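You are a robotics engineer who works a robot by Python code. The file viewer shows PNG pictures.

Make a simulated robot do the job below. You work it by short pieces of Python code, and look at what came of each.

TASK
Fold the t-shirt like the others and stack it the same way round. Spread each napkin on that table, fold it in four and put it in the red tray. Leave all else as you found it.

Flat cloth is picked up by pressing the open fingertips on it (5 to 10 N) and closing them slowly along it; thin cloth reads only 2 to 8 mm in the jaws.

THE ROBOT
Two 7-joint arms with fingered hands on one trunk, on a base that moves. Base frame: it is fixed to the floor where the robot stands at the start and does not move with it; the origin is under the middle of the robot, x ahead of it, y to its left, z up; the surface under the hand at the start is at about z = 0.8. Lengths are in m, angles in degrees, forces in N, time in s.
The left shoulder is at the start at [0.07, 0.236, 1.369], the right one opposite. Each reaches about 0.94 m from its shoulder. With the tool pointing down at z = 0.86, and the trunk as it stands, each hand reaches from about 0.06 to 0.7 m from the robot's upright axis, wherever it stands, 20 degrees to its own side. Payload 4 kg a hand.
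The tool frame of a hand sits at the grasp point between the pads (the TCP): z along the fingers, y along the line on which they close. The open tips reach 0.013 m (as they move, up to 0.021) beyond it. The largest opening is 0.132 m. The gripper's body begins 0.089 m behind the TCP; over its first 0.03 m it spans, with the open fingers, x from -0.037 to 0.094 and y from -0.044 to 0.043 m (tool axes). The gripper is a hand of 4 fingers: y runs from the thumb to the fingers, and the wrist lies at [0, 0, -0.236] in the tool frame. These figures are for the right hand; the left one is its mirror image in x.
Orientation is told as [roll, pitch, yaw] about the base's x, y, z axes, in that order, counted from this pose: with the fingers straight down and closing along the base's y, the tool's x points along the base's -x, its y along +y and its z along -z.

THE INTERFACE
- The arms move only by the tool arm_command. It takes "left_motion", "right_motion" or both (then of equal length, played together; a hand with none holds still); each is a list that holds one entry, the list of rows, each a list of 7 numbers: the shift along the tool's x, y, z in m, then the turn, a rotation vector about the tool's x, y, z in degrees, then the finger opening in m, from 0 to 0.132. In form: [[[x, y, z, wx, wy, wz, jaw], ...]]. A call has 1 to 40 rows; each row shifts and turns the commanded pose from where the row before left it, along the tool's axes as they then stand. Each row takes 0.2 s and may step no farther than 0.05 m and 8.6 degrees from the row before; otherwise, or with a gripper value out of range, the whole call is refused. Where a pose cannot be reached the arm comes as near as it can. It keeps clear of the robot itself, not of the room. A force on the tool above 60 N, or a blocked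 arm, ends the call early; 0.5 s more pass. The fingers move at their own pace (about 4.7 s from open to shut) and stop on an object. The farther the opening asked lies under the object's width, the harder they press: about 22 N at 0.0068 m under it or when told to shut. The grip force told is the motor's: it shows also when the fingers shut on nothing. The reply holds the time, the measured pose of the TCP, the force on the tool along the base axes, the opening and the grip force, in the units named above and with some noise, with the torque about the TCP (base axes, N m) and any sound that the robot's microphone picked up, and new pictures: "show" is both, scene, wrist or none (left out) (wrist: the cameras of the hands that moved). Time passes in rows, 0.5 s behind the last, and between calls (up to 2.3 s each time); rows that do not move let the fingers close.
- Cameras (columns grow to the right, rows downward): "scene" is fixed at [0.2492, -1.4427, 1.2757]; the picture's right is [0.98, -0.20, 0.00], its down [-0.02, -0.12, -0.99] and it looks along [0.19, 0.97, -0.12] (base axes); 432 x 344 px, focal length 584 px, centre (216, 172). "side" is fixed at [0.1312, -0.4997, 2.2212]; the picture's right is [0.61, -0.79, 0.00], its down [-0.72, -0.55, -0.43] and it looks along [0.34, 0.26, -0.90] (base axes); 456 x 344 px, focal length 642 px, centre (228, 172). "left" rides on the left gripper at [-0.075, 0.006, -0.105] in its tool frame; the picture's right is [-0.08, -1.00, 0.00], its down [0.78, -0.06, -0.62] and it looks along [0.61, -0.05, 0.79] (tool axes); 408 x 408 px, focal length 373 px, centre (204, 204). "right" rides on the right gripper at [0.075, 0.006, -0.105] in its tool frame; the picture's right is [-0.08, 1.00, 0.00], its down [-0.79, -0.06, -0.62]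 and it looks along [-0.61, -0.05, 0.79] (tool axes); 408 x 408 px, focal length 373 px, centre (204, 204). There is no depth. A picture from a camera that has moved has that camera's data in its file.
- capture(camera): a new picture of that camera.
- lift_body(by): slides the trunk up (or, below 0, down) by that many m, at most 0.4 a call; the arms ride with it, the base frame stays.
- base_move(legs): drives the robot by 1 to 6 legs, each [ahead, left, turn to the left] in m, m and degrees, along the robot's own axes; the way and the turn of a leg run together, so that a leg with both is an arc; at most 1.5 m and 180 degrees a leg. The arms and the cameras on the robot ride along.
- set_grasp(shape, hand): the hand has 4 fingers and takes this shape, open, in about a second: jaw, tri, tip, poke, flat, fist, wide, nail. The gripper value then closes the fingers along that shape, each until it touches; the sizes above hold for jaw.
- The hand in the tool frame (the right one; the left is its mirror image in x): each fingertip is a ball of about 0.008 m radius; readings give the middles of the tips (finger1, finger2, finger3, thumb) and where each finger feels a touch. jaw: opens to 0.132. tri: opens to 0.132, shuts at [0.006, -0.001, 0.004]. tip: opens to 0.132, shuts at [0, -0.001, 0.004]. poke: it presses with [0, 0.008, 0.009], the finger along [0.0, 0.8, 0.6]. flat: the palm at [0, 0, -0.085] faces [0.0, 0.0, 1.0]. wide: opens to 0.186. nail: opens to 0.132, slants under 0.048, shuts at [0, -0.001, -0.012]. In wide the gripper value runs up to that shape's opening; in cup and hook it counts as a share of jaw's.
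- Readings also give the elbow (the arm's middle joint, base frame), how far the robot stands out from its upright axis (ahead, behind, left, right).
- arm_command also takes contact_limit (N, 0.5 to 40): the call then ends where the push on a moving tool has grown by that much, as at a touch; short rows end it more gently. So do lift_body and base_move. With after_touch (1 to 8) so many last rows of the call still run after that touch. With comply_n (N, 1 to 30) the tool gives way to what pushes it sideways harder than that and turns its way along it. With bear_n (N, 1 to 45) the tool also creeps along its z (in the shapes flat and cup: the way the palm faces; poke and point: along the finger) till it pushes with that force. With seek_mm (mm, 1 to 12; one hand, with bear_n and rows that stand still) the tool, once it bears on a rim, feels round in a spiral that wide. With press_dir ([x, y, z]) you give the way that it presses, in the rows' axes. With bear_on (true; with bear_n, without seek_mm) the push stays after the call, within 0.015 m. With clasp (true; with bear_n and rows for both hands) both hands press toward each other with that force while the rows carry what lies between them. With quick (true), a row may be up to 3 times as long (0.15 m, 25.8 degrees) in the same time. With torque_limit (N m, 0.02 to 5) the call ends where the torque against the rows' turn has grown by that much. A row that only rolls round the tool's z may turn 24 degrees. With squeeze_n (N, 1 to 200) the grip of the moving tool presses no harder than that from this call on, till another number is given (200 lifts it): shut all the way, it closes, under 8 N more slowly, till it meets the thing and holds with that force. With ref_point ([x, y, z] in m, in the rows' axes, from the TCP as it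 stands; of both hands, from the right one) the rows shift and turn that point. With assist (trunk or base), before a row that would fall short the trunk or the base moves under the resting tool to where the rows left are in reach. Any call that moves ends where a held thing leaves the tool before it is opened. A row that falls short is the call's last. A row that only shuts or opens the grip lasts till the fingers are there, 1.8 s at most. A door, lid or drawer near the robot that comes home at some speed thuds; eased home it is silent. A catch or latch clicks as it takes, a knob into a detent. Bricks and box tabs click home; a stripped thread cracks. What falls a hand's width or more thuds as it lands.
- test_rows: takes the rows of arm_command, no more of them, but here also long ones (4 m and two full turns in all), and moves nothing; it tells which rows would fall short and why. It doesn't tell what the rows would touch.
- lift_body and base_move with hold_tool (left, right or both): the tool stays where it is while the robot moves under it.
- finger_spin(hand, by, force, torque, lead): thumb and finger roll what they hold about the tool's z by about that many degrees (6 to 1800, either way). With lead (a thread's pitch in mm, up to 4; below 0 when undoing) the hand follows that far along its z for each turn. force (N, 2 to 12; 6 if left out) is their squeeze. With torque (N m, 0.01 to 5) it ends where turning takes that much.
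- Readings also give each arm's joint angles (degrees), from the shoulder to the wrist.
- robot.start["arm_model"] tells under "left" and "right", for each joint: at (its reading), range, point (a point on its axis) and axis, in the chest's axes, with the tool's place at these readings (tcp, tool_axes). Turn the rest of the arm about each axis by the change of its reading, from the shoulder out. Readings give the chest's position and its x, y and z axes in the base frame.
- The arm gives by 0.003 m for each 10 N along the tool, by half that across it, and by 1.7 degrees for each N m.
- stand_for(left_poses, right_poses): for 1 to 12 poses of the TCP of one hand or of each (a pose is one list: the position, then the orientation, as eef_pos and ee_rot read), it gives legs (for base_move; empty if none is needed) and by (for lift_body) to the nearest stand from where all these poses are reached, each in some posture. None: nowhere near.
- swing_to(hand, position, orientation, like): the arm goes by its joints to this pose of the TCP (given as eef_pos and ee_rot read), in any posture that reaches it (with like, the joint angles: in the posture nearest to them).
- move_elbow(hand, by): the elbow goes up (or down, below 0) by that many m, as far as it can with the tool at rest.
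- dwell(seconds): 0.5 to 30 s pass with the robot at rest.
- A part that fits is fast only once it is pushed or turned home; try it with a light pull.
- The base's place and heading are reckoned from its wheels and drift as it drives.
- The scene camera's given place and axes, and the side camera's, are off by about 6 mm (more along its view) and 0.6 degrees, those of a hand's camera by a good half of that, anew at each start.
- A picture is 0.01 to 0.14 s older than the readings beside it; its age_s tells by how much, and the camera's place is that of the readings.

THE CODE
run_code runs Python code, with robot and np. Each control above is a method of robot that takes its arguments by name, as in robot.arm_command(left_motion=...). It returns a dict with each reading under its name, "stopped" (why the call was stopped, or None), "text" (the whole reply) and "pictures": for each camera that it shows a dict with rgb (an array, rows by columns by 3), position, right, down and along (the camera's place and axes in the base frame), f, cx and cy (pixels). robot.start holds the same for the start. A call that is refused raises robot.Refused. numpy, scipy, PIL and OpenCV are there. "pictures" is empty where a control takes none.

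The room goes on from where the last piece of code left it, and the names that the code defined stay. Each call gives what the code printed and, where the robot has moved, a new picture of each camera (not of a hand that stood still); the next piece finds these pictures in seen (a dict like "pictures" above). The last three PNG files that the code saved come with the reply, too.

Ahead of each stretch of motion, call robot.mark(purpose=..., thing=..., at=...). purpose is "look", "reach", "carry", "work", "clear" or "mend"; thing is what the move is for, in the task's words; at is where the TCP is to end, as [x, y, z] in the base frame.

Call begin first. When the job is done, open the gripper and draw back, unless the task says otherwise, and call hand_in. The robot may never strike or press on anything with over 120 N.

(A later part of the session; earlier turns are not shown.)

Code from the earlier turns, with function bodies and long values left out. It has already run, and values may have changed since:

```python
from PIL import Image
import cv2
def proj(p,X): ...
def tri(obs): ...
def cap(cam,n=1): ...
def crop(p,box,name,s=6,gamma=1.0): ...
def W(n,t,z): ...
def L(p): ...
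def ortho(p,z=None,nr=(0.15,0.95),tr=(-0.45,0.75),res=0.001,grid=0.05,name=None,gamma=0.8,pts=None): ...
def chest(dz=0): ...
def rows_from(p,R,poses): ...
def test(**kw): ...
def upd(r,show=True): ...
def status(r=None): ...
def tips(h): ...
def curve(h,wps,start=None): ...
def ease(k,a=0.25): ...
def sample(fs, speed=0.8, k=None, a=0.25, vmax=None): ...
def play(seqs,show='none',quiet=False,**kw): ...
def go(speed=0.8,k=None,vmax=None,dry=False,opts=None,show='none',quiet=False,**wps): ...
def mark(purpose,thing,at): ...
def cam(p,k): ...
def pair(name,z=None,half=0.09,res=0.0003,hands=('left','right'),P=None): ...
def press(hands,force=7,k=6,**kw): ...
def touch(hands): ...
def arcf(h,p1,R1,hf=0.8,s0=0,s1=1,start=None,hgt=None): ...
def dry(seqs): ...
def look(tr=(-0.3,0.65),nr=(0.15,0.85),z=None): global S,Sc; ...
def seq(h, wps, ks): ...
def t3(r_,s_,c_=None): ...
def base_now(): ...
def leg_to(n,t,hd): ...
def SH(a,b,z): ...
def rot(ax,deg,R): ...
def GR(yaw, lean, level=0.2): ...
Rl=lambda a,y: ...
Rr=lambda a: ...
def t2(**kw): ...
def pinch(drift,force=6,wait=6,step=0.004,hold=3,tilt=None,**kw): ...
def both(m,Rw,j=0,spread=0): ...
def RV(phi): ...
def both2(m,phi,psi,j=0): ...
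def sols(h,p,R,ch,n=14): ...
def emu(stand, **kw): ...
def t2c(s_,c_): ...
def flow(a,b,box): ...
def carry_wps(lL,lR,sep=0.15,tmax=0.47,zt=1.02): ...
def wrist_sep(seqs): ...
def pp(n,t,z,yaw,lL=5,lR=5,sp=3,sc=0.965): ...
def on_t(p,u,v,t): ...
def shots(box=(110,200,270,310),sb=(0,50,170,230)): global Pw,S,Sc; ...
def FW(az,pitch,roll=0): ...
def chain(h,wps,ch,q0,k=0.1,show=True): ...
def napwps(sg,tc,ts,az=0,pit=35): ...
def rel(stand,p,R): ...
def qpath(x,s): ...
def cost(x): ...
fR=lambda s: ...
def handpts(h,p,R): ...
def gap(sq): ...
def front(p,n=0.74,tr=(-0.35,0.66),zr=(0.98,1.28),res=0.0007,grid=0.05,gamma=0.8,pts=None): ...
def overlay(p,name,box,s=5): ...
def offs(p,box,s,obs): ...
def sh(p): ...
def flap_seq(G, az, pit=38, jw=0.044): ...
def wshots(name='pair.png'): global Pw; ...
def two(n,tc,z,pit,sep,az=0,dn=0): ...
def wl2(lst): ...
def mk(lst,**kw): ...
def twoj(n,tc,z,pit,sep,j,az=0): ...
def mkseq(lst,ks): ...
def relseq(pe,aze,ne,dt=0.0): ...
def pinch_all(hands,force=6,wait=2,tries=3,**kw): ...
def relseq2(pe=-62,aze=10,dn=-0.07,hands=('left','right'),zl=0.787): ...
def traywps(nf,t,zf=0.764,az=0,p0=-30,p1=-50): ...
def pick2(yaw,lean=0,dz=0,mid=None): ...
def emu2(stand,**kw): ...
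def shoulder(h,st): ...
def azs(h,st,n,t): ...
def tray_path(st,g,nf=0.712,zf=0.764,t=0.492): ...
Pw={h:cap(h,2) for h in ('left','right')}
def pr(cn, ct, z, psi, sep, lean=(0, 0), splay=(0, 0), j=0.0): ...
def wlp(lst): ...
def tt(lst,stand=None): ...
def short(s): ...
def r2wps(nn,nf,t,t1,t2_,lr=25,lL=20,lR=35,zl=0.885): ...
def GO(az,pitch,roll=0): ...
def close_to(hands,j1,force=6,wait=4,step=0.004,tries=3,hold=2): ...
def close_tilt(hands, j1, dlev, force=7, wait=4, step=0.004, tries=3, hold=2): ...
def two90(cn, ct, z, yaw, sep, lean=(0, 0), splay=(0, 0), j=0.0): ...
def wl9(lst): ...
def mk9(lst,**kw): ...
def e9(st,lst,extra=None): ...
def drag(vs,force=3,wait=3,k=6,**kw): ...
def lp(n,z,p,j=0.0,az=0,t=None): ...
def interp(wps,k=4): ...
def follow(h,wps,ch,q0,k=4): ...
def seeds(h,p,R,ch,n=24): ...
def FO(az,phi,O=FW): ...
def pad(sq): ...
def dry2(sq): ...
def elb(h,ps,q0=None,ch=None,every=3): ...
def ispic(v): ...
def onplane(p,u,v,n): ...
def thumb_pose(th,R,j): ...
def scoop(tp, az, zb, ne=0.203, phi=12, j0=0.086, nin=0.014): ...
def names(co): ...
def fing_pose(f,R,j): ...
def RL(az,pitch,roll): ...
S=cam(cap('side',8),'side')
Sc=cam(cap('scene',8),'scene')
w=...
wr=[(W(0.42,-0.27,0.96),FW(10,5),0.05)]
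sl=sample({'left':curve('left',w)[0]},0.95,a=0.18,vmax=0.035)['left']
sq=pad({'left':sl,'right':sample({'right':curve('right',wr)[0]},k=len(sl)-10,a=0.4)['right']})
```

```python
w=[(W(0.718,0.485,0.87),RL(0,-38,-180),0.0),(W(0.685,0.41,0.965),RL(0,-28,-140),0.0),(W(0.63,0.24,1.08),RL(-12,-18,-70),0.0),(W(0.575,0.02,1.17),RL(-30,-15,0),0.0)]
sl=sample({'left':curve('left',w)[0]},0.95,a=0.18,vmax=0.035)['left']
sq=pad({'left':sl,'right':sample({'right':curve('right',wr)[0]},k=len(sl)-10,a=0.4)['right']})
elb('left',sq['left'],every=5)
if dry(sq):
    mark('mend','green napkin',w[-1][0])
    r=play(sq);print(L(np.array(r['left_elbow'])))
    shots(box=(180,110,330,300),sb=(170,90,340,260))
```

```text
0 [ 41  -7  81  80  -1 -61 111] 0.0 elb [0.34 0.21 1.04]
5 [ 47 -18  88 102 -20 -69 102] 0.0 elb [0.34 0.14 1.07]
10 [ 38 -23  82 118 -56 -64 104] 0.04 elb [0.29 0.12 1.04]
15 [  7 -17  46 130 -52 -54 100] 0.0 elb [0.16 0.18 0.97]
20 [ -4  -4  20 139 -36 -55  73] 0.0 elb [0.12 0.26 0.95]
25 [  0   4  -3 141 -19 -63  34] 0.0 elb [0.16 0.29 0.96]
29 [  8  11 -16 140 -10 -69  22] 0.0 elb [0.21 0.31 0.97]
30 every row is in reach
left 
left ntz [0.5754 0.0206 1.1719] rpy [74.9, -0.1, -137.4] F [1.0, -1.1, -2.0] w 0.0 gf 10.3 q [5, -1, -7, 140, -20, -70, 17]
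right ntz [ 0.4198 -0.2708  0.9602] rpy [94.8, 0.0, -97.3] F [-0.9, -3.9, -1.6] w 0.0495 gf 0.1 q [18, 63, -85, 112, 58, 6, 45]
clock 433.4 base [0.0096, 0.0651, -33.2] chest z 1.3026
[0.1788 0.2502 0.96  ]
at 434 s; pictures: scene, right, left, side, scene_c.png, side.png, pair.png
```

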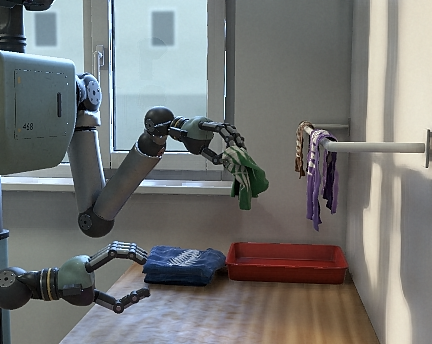

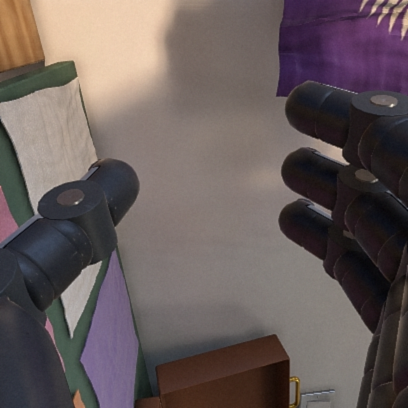

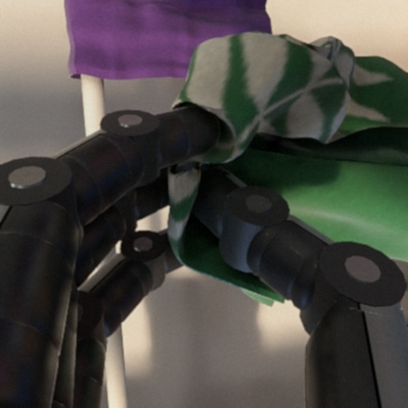

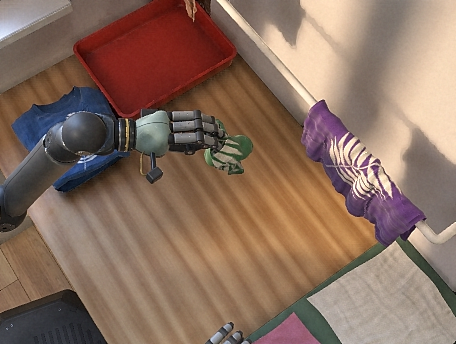

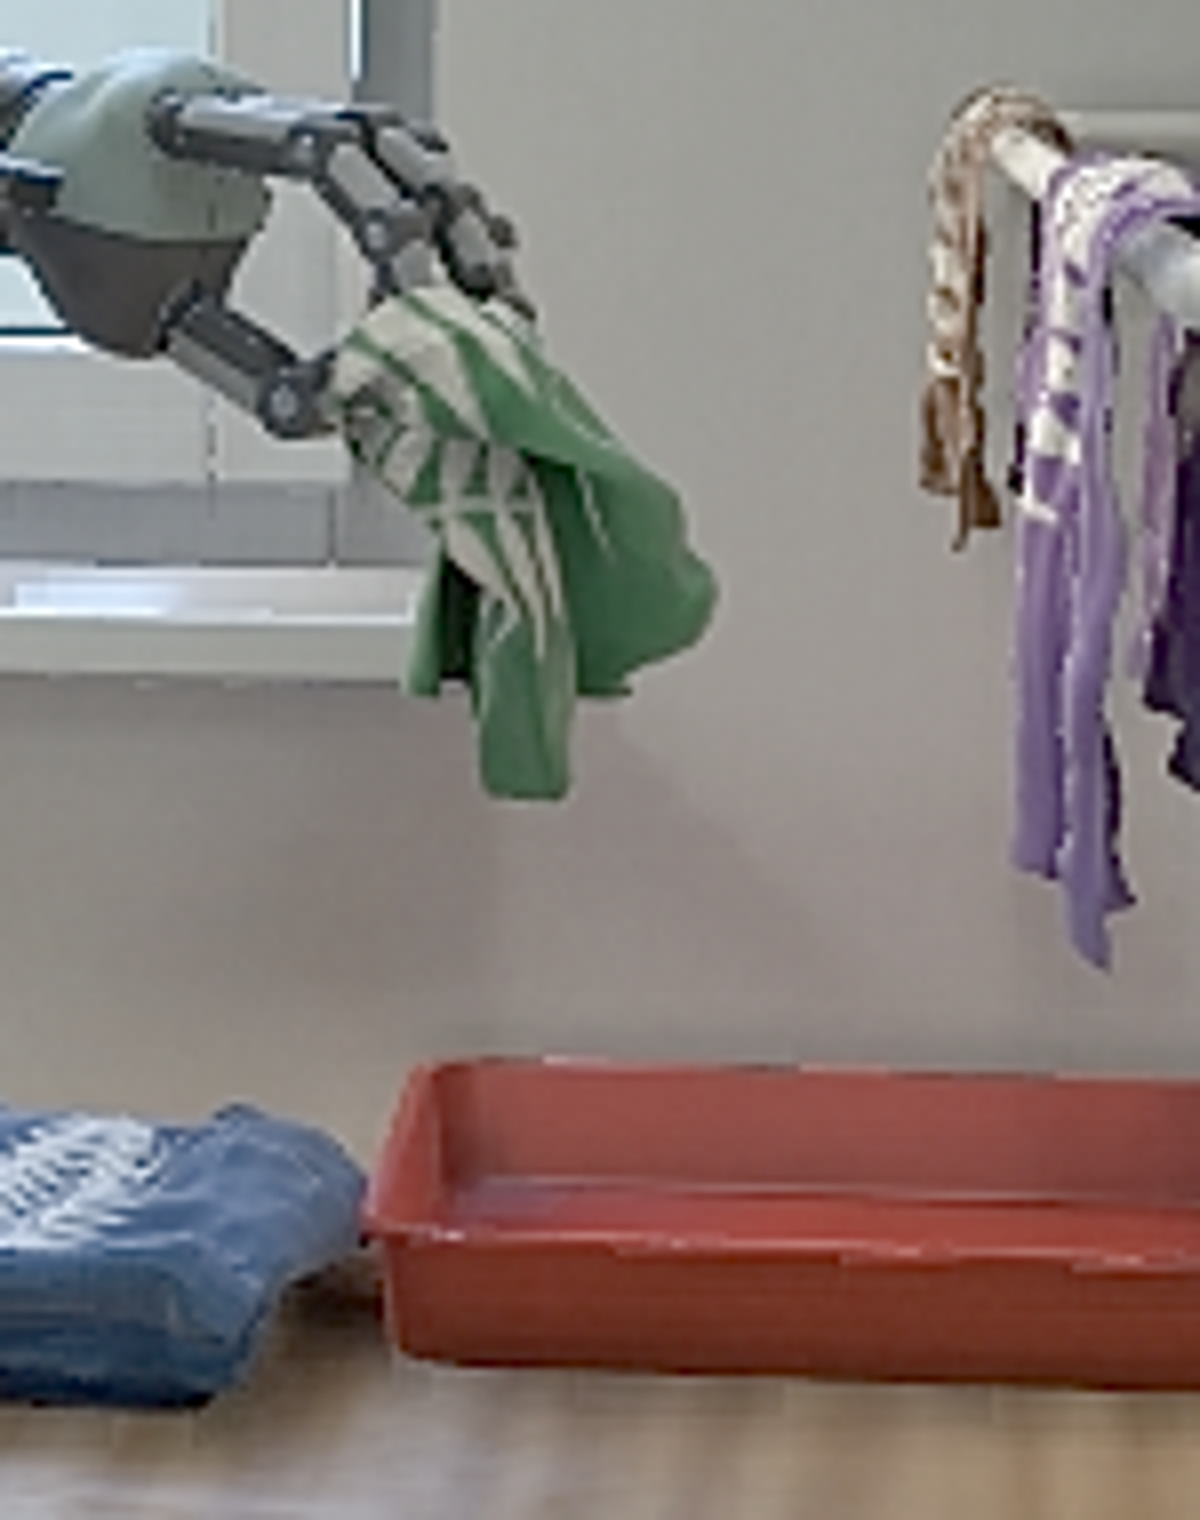

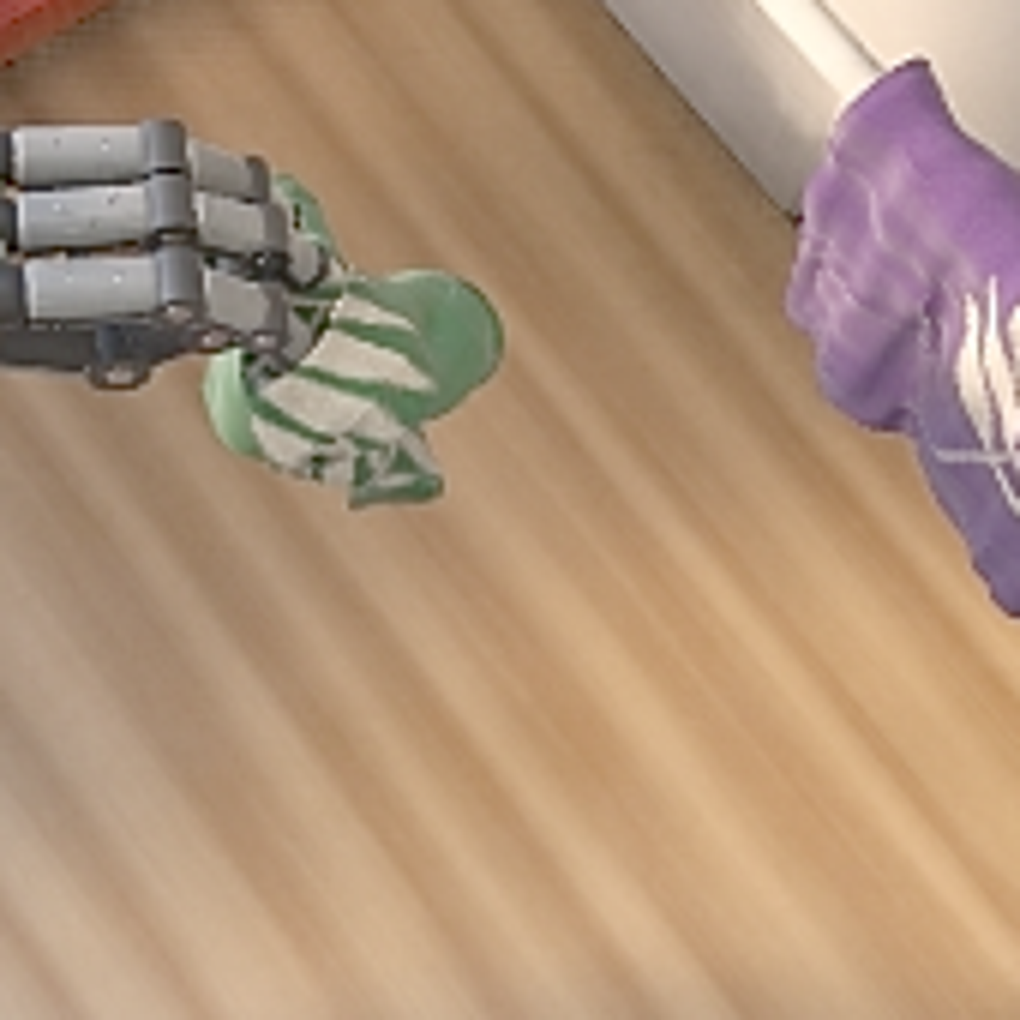

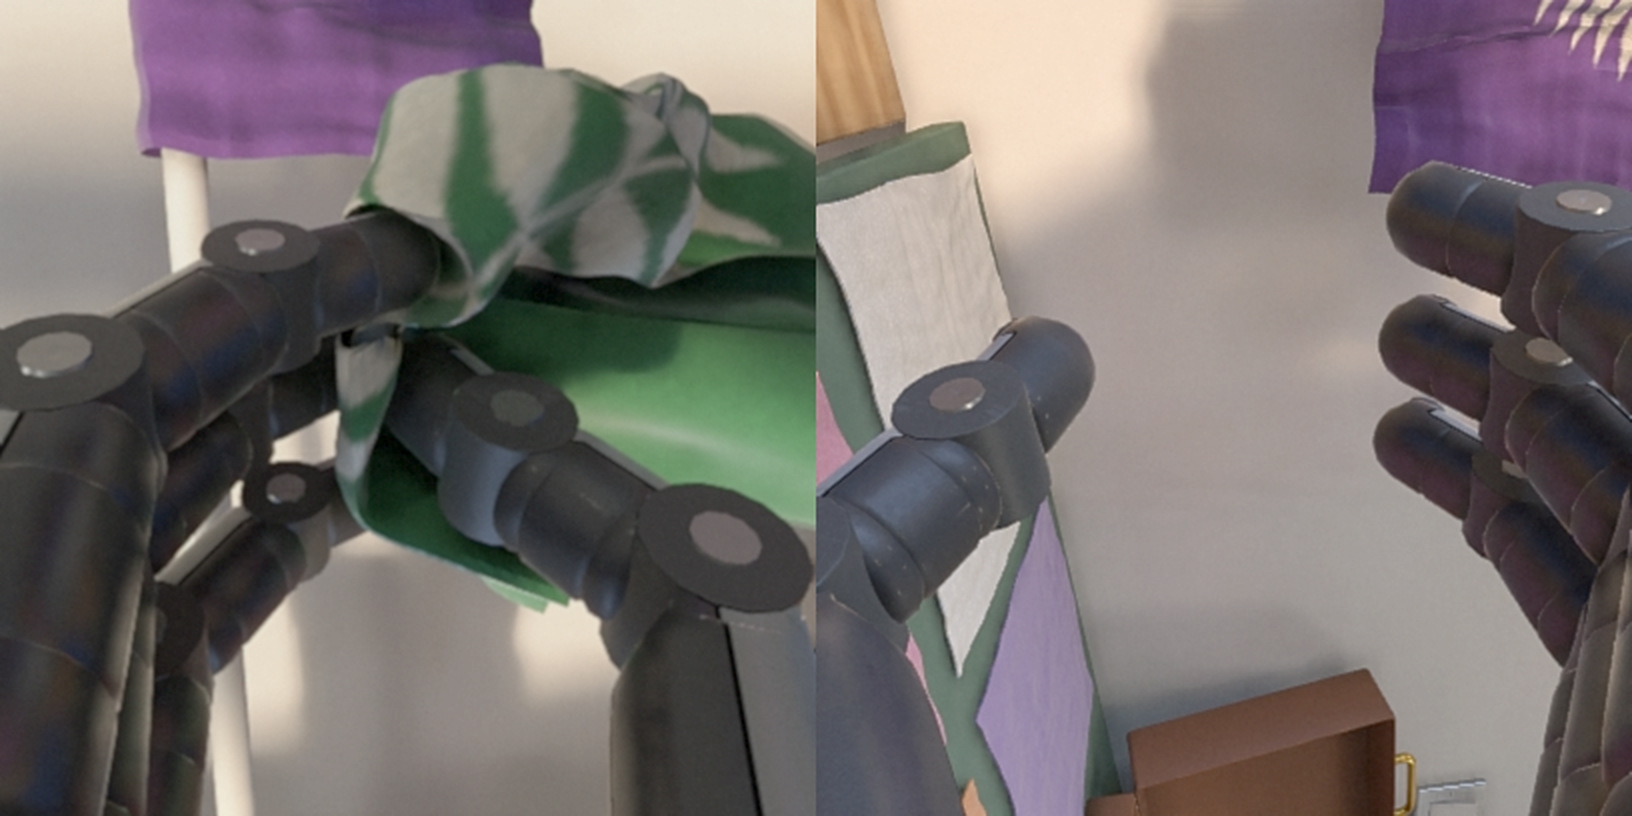

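```python
wr=[(W(0.455,-0.15,0.975),FW(35,14),0.06),(W(0.48,-0.035,1.005),FW(56,22),0.07)]
sq=sample({'right':curve('right',wr)[0]},0.85)
if dry(sq):
    mark('mend','green napkin',wr[-1][0])
    r=play(sq)
    shots(box=(180,110,330,300),sb=(170,90,340,260))
    Image.fromarray((255*(Pw['right']['rgb']/255.)**0.7).astype(np.uint8)).rotate(90).resize((1224,1224),Image.LANCZOS).save('pair.png')
```

```text
9 every row is in reach
right 
left ntz [0.5751 0.022  1.1722] rpy [74.9, -0.2, -137.4] F [1.0, -1.2, -1.9] w 0.0 gf 10.3 q [5, -1, -7, 140, -22, -70, 18]
right ntz [ 0.4793 -0.0344  1.0055] rpy [112.1, -0.1, -51.0] F [-1.6, -2.7, -2.6] w 0.0686 gf 0.1 q [37, 39, -89, 92, 35, 39, 56]
clock 436.6 base [0.0096, 0.0651, -33.2] chest z 1.3021
at 437 s; pictures: scene, right, side, scene_c.png, side.png, pair.png
```

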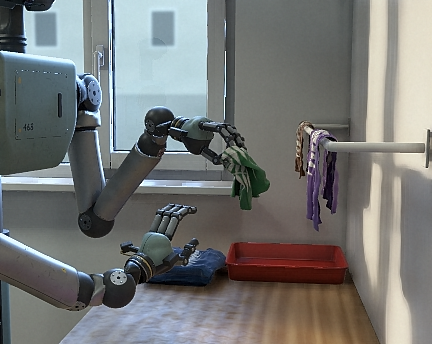

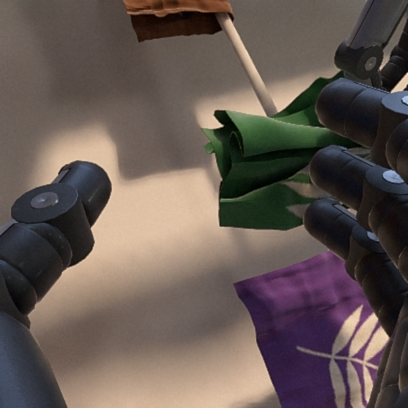

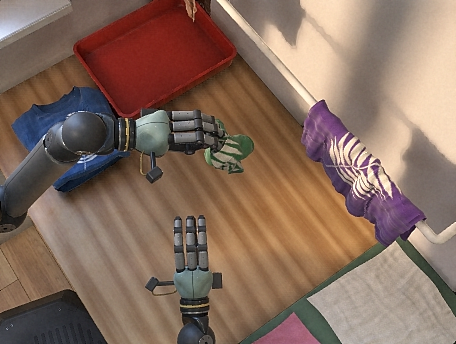

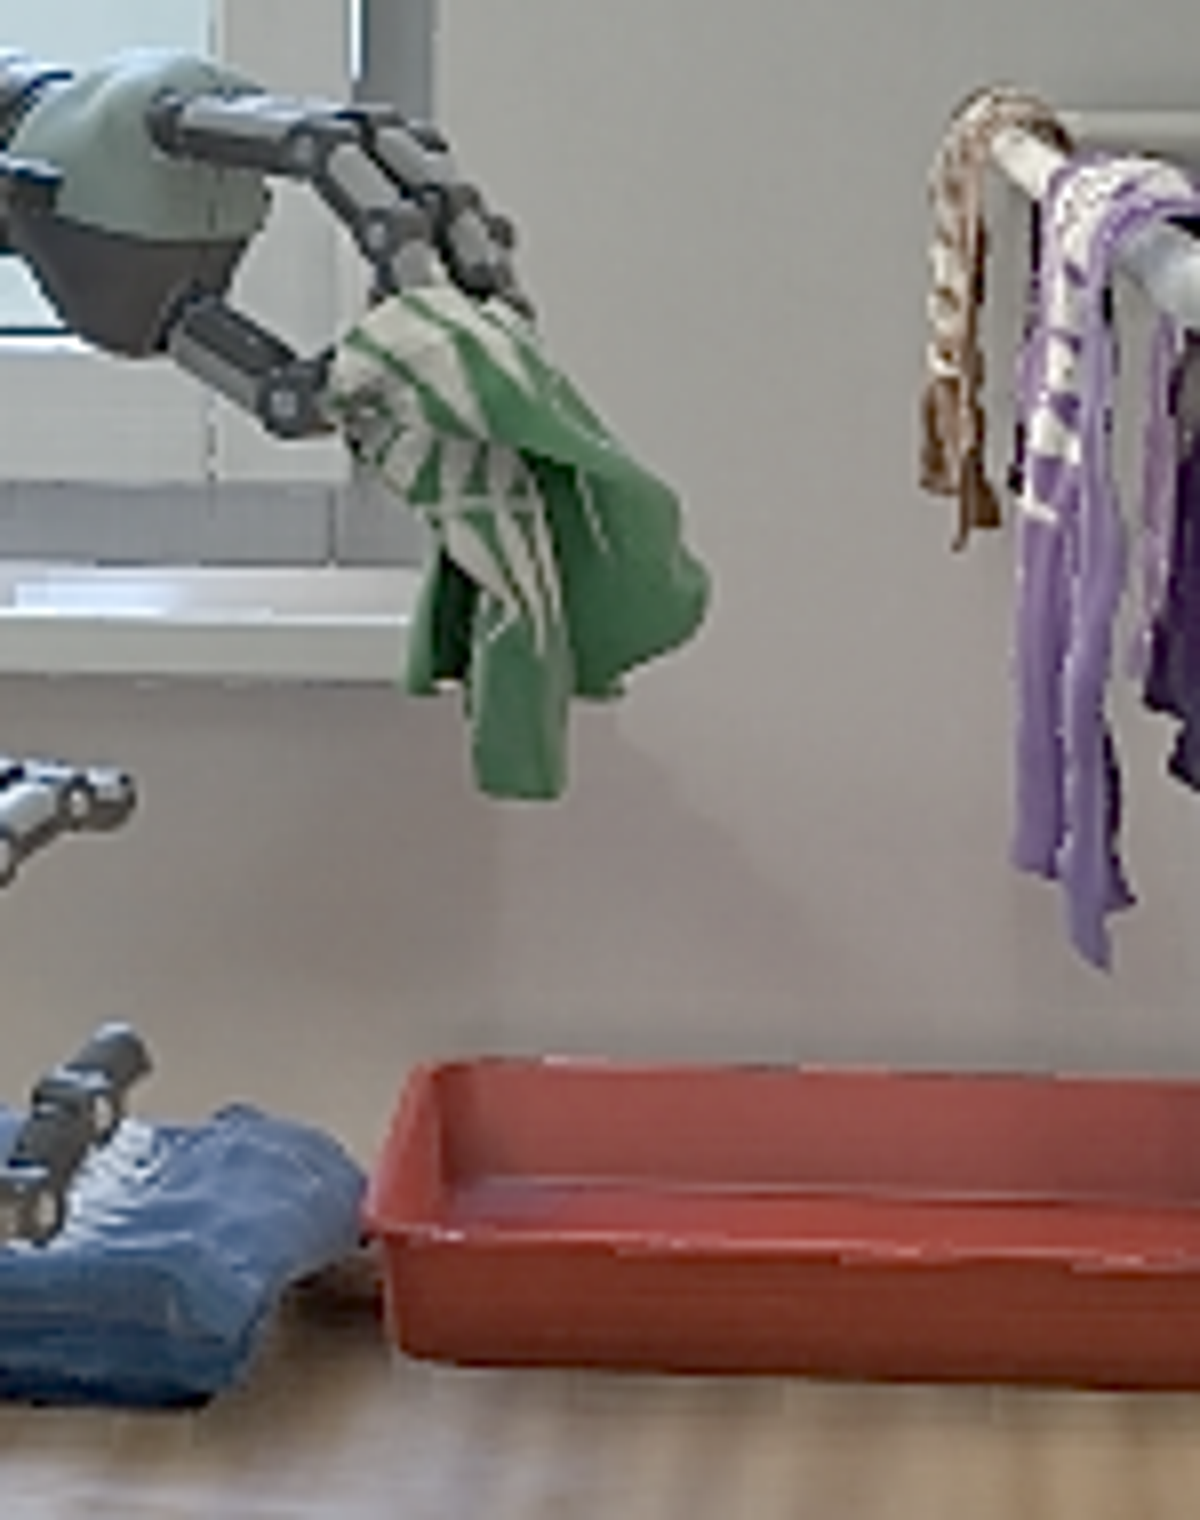

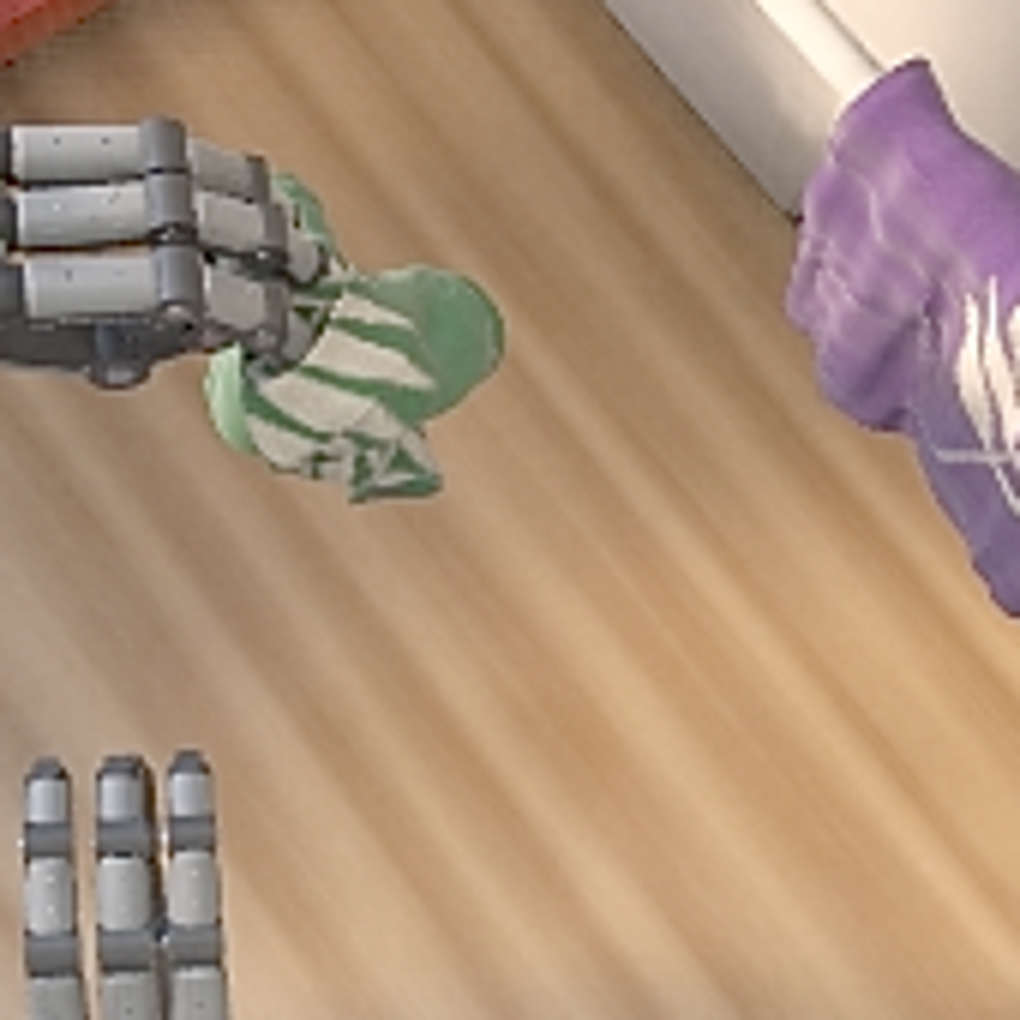

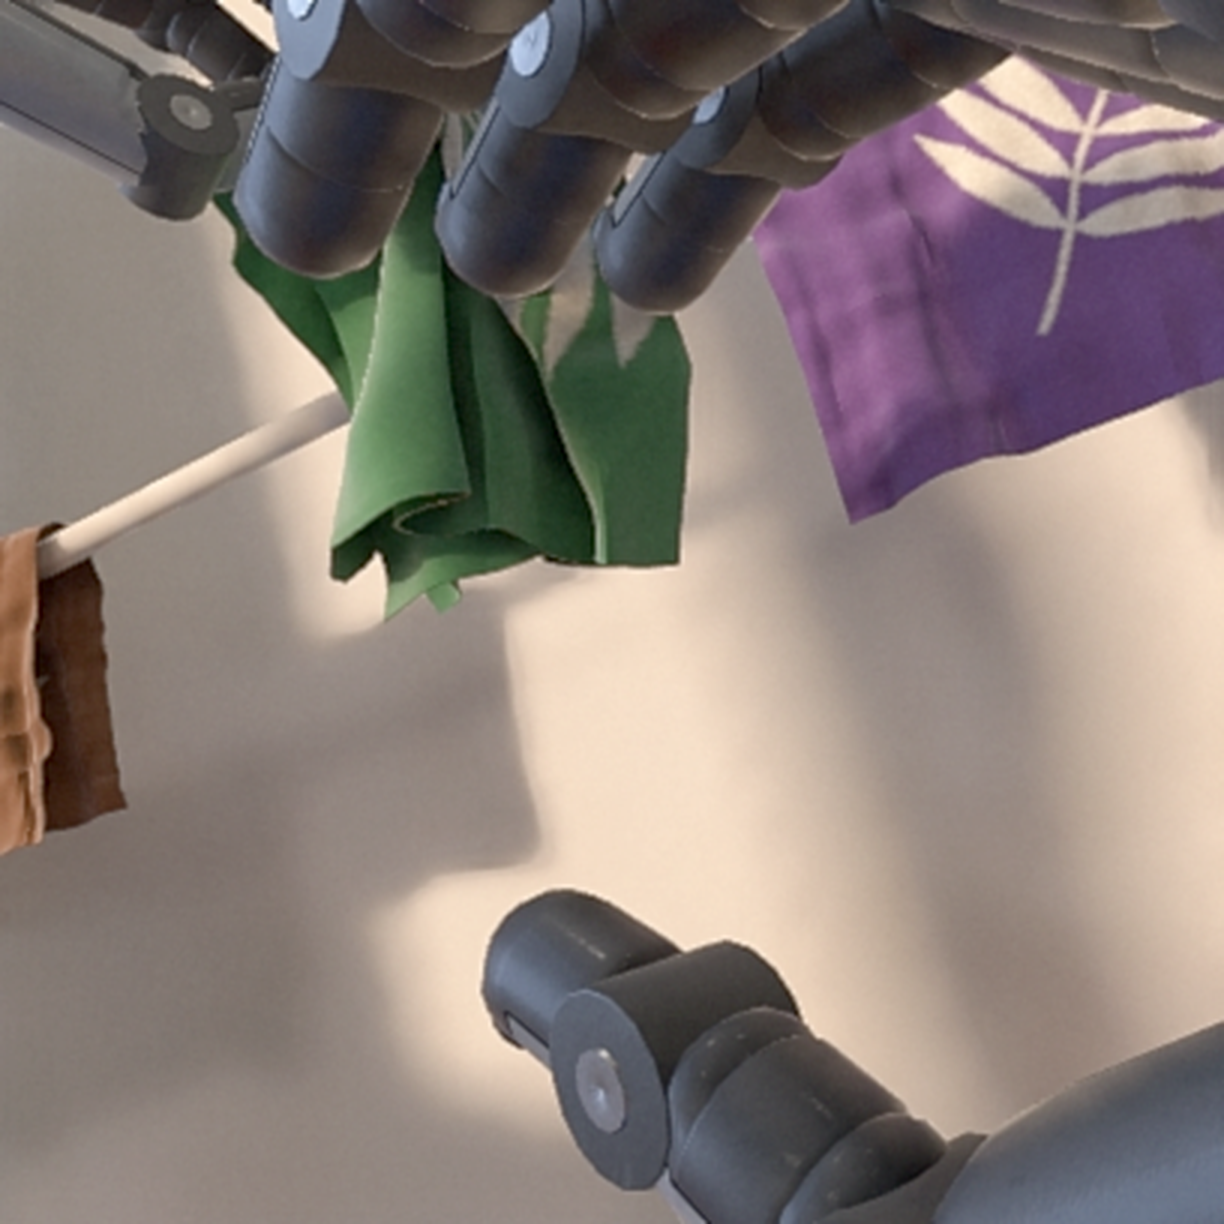

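```python
p=cap('right',4);Sc=cam(cap('scene',8),'scene');S=cam(cap('side',4),'side')
im=Image.fromarray((255*(p['rgb']/255.)**0.55).astype(np.uint8)).rotate(90).crop((70,60,240,220)).resize((1360,1280),Image.BICUBIC);im.save('pair.png')
crop(Sc,(220,150,280,220),'scene_c.png',18,0.55)
# scene offset from the known left/right fingertips
a=(255*(Sc['rgb']/255.)**0.7).astype(np.uint8)
def ov(pic,box,s,name,pts,g=0.65):
    im=np.array(Image.fromarray((255*(pic['rgb']/255.)**g).astype(np.uint8)).crop(box).resize(((box[2]-box[0])*s,(box[3]-box[1])*s),Image.BICUBIC))
    for q in proj(pic,np.array(pts)):cv2.circle(im,(int((q[0]-box[0])*s),int((q[1]-box[1])*s)),4,(255,0,0),-1)
    Image.fromarray(im).save(name)
ov(sh(Sc),(150,115,280,260),9,'ov.png',np.vstack([tips('left'),tips('right')]))
wr_=lambda x,y,s=3:(408-y/s,x/s)
X,res=tri([(p,*wr_(338,580)),(sh(Sc),180+418/8,110+694/8)]);print(L(X),res)
X,res=tri([(p,*wr_(640,565)),(sh(Sc),180+520/8,110+798/8)]);print(L(X),res)
X,res=tri([(p,*wr_(387,620)),(sh(Sc),180+622/8,110+694/8)]);print(L(X),res)
```

```text
[0.5678 0.0444 1.0584] [array([ 3.1, -1.9]), array([0.4, 0.9])]
[ 0.5997 -0.0145  1.042 ] [array([-1.1,  0.7]), array([-0.1, -0.4])]
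[0.6253 0.0644 1.0609] [array([-2.3,  1.5]), array([-0.3, -0.9])]
at 437 s; pictures: pair.png, scene_c.png, ov.png
```

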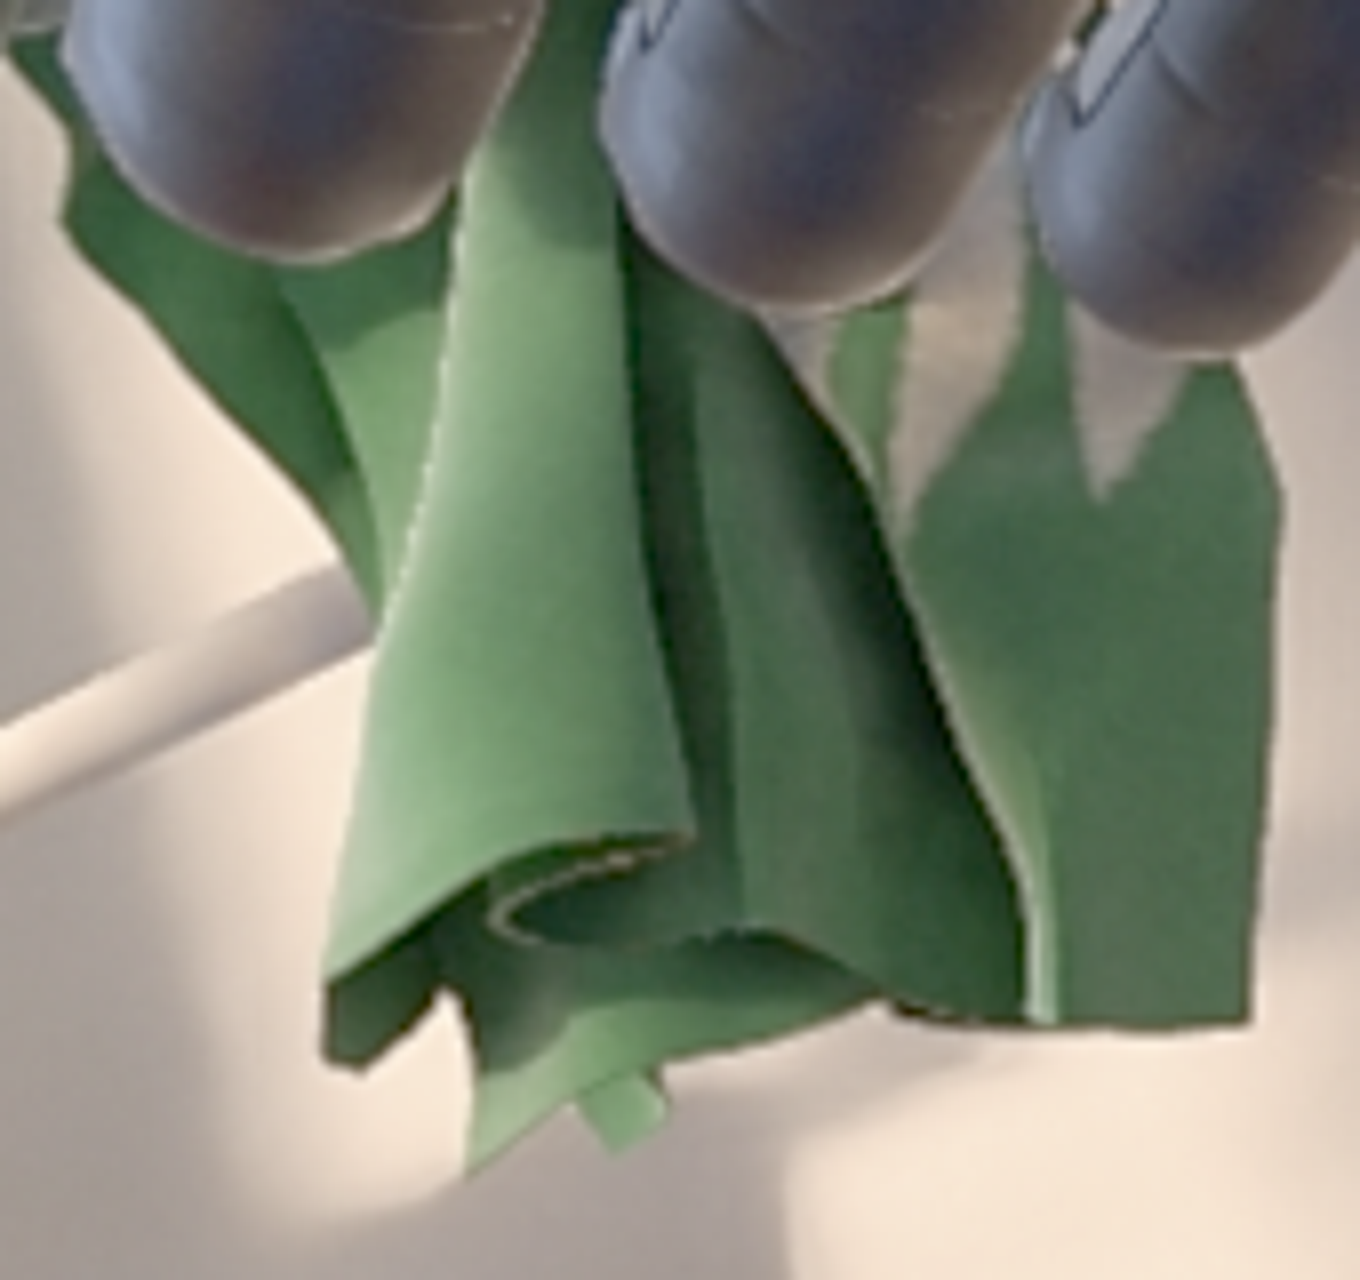

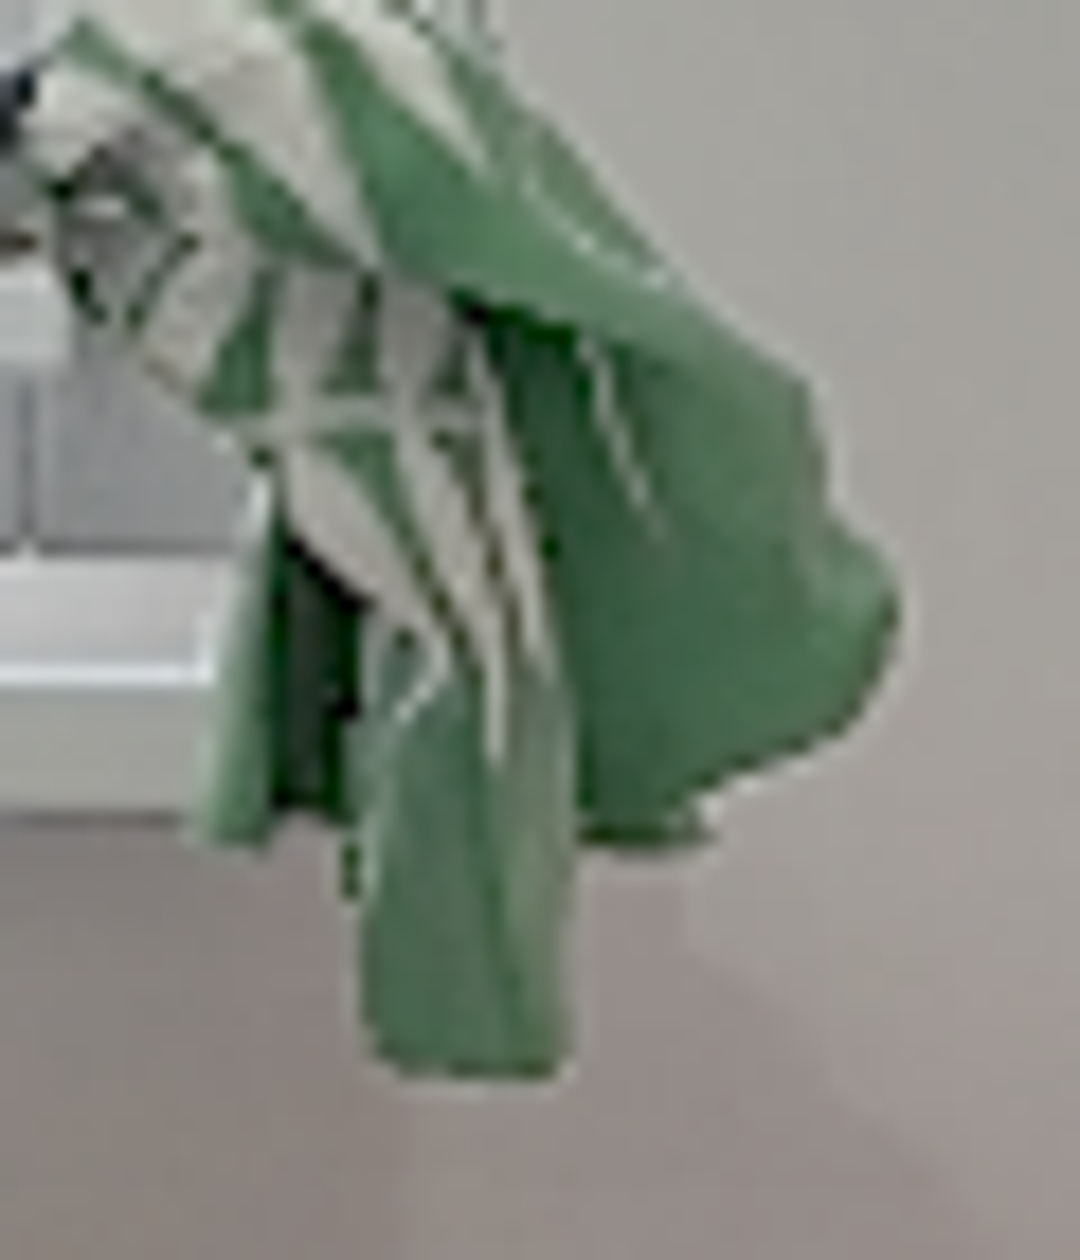

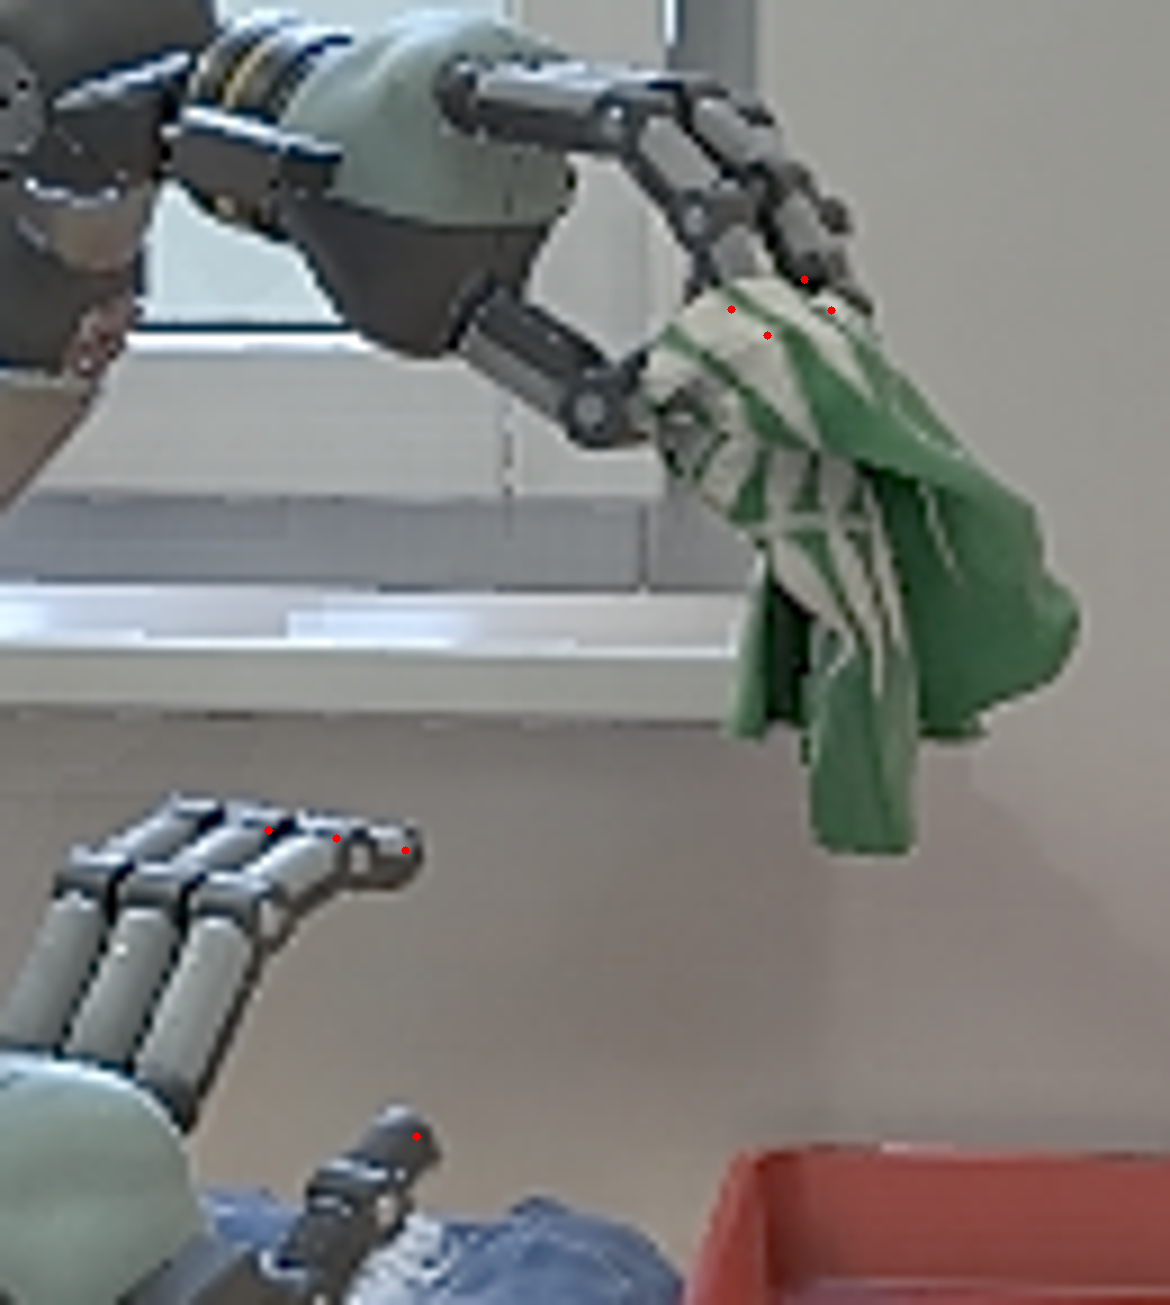

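```python
R=FW(24,40)
wr=[thumb_pose(W(0.55,0.018,1.01),FW(34,36),0.04),thumb_pose(W(0.578,0.035,1.038),R,0.027)]
sq=sample({'right':curve('right',wr)[0]},0.8,k=10)
if dry(sq):
    r=play(sq);print(L(tips('right')))
    p2=cap('right',4);Sc=cam(cap('scene',8),'scene')
    Image.fromarray((255*(p2['rgb']/255.)**0.6).astype(np.uint8)).rotate(90).resize((1224,1224),Image.LANCZOS).save('pair.png')
    ov(sh(Sc),(190,140,280,230),13,'ov.png',np.vstack([tips('left'),tips('right')]))
```

```text
10 every row is in reach
right 
left ntz [0.5756 0.0228 1.1716] rpy [74.9, -0.2, -137.4] F [0.9, -1.3, -2.0] w 0.0 gf 10.2 q [5, -1, -7, 140, -21, -70, 18]
right ntz [0.5613 0.0279 1.0531] rpy [130.0, 0.1, -83.4] F [-2.7, -3.2, -2.8] w 0.029 gf 2.8 q [26, 8, -77, 73, 56, 33, 40]
clock 439.4 base [0.0096, 0.0651, -33.2] chest z 1.3031
[[0.542  0.0446 1.0736]
 [0.5515 0.0234 1.0736]
 [0.5615 0.0031 1.0735]
 [0.5769 0.0349 1.0375]]
at 439 s; pictures: scene, right, side, pair.png, ov.png
```

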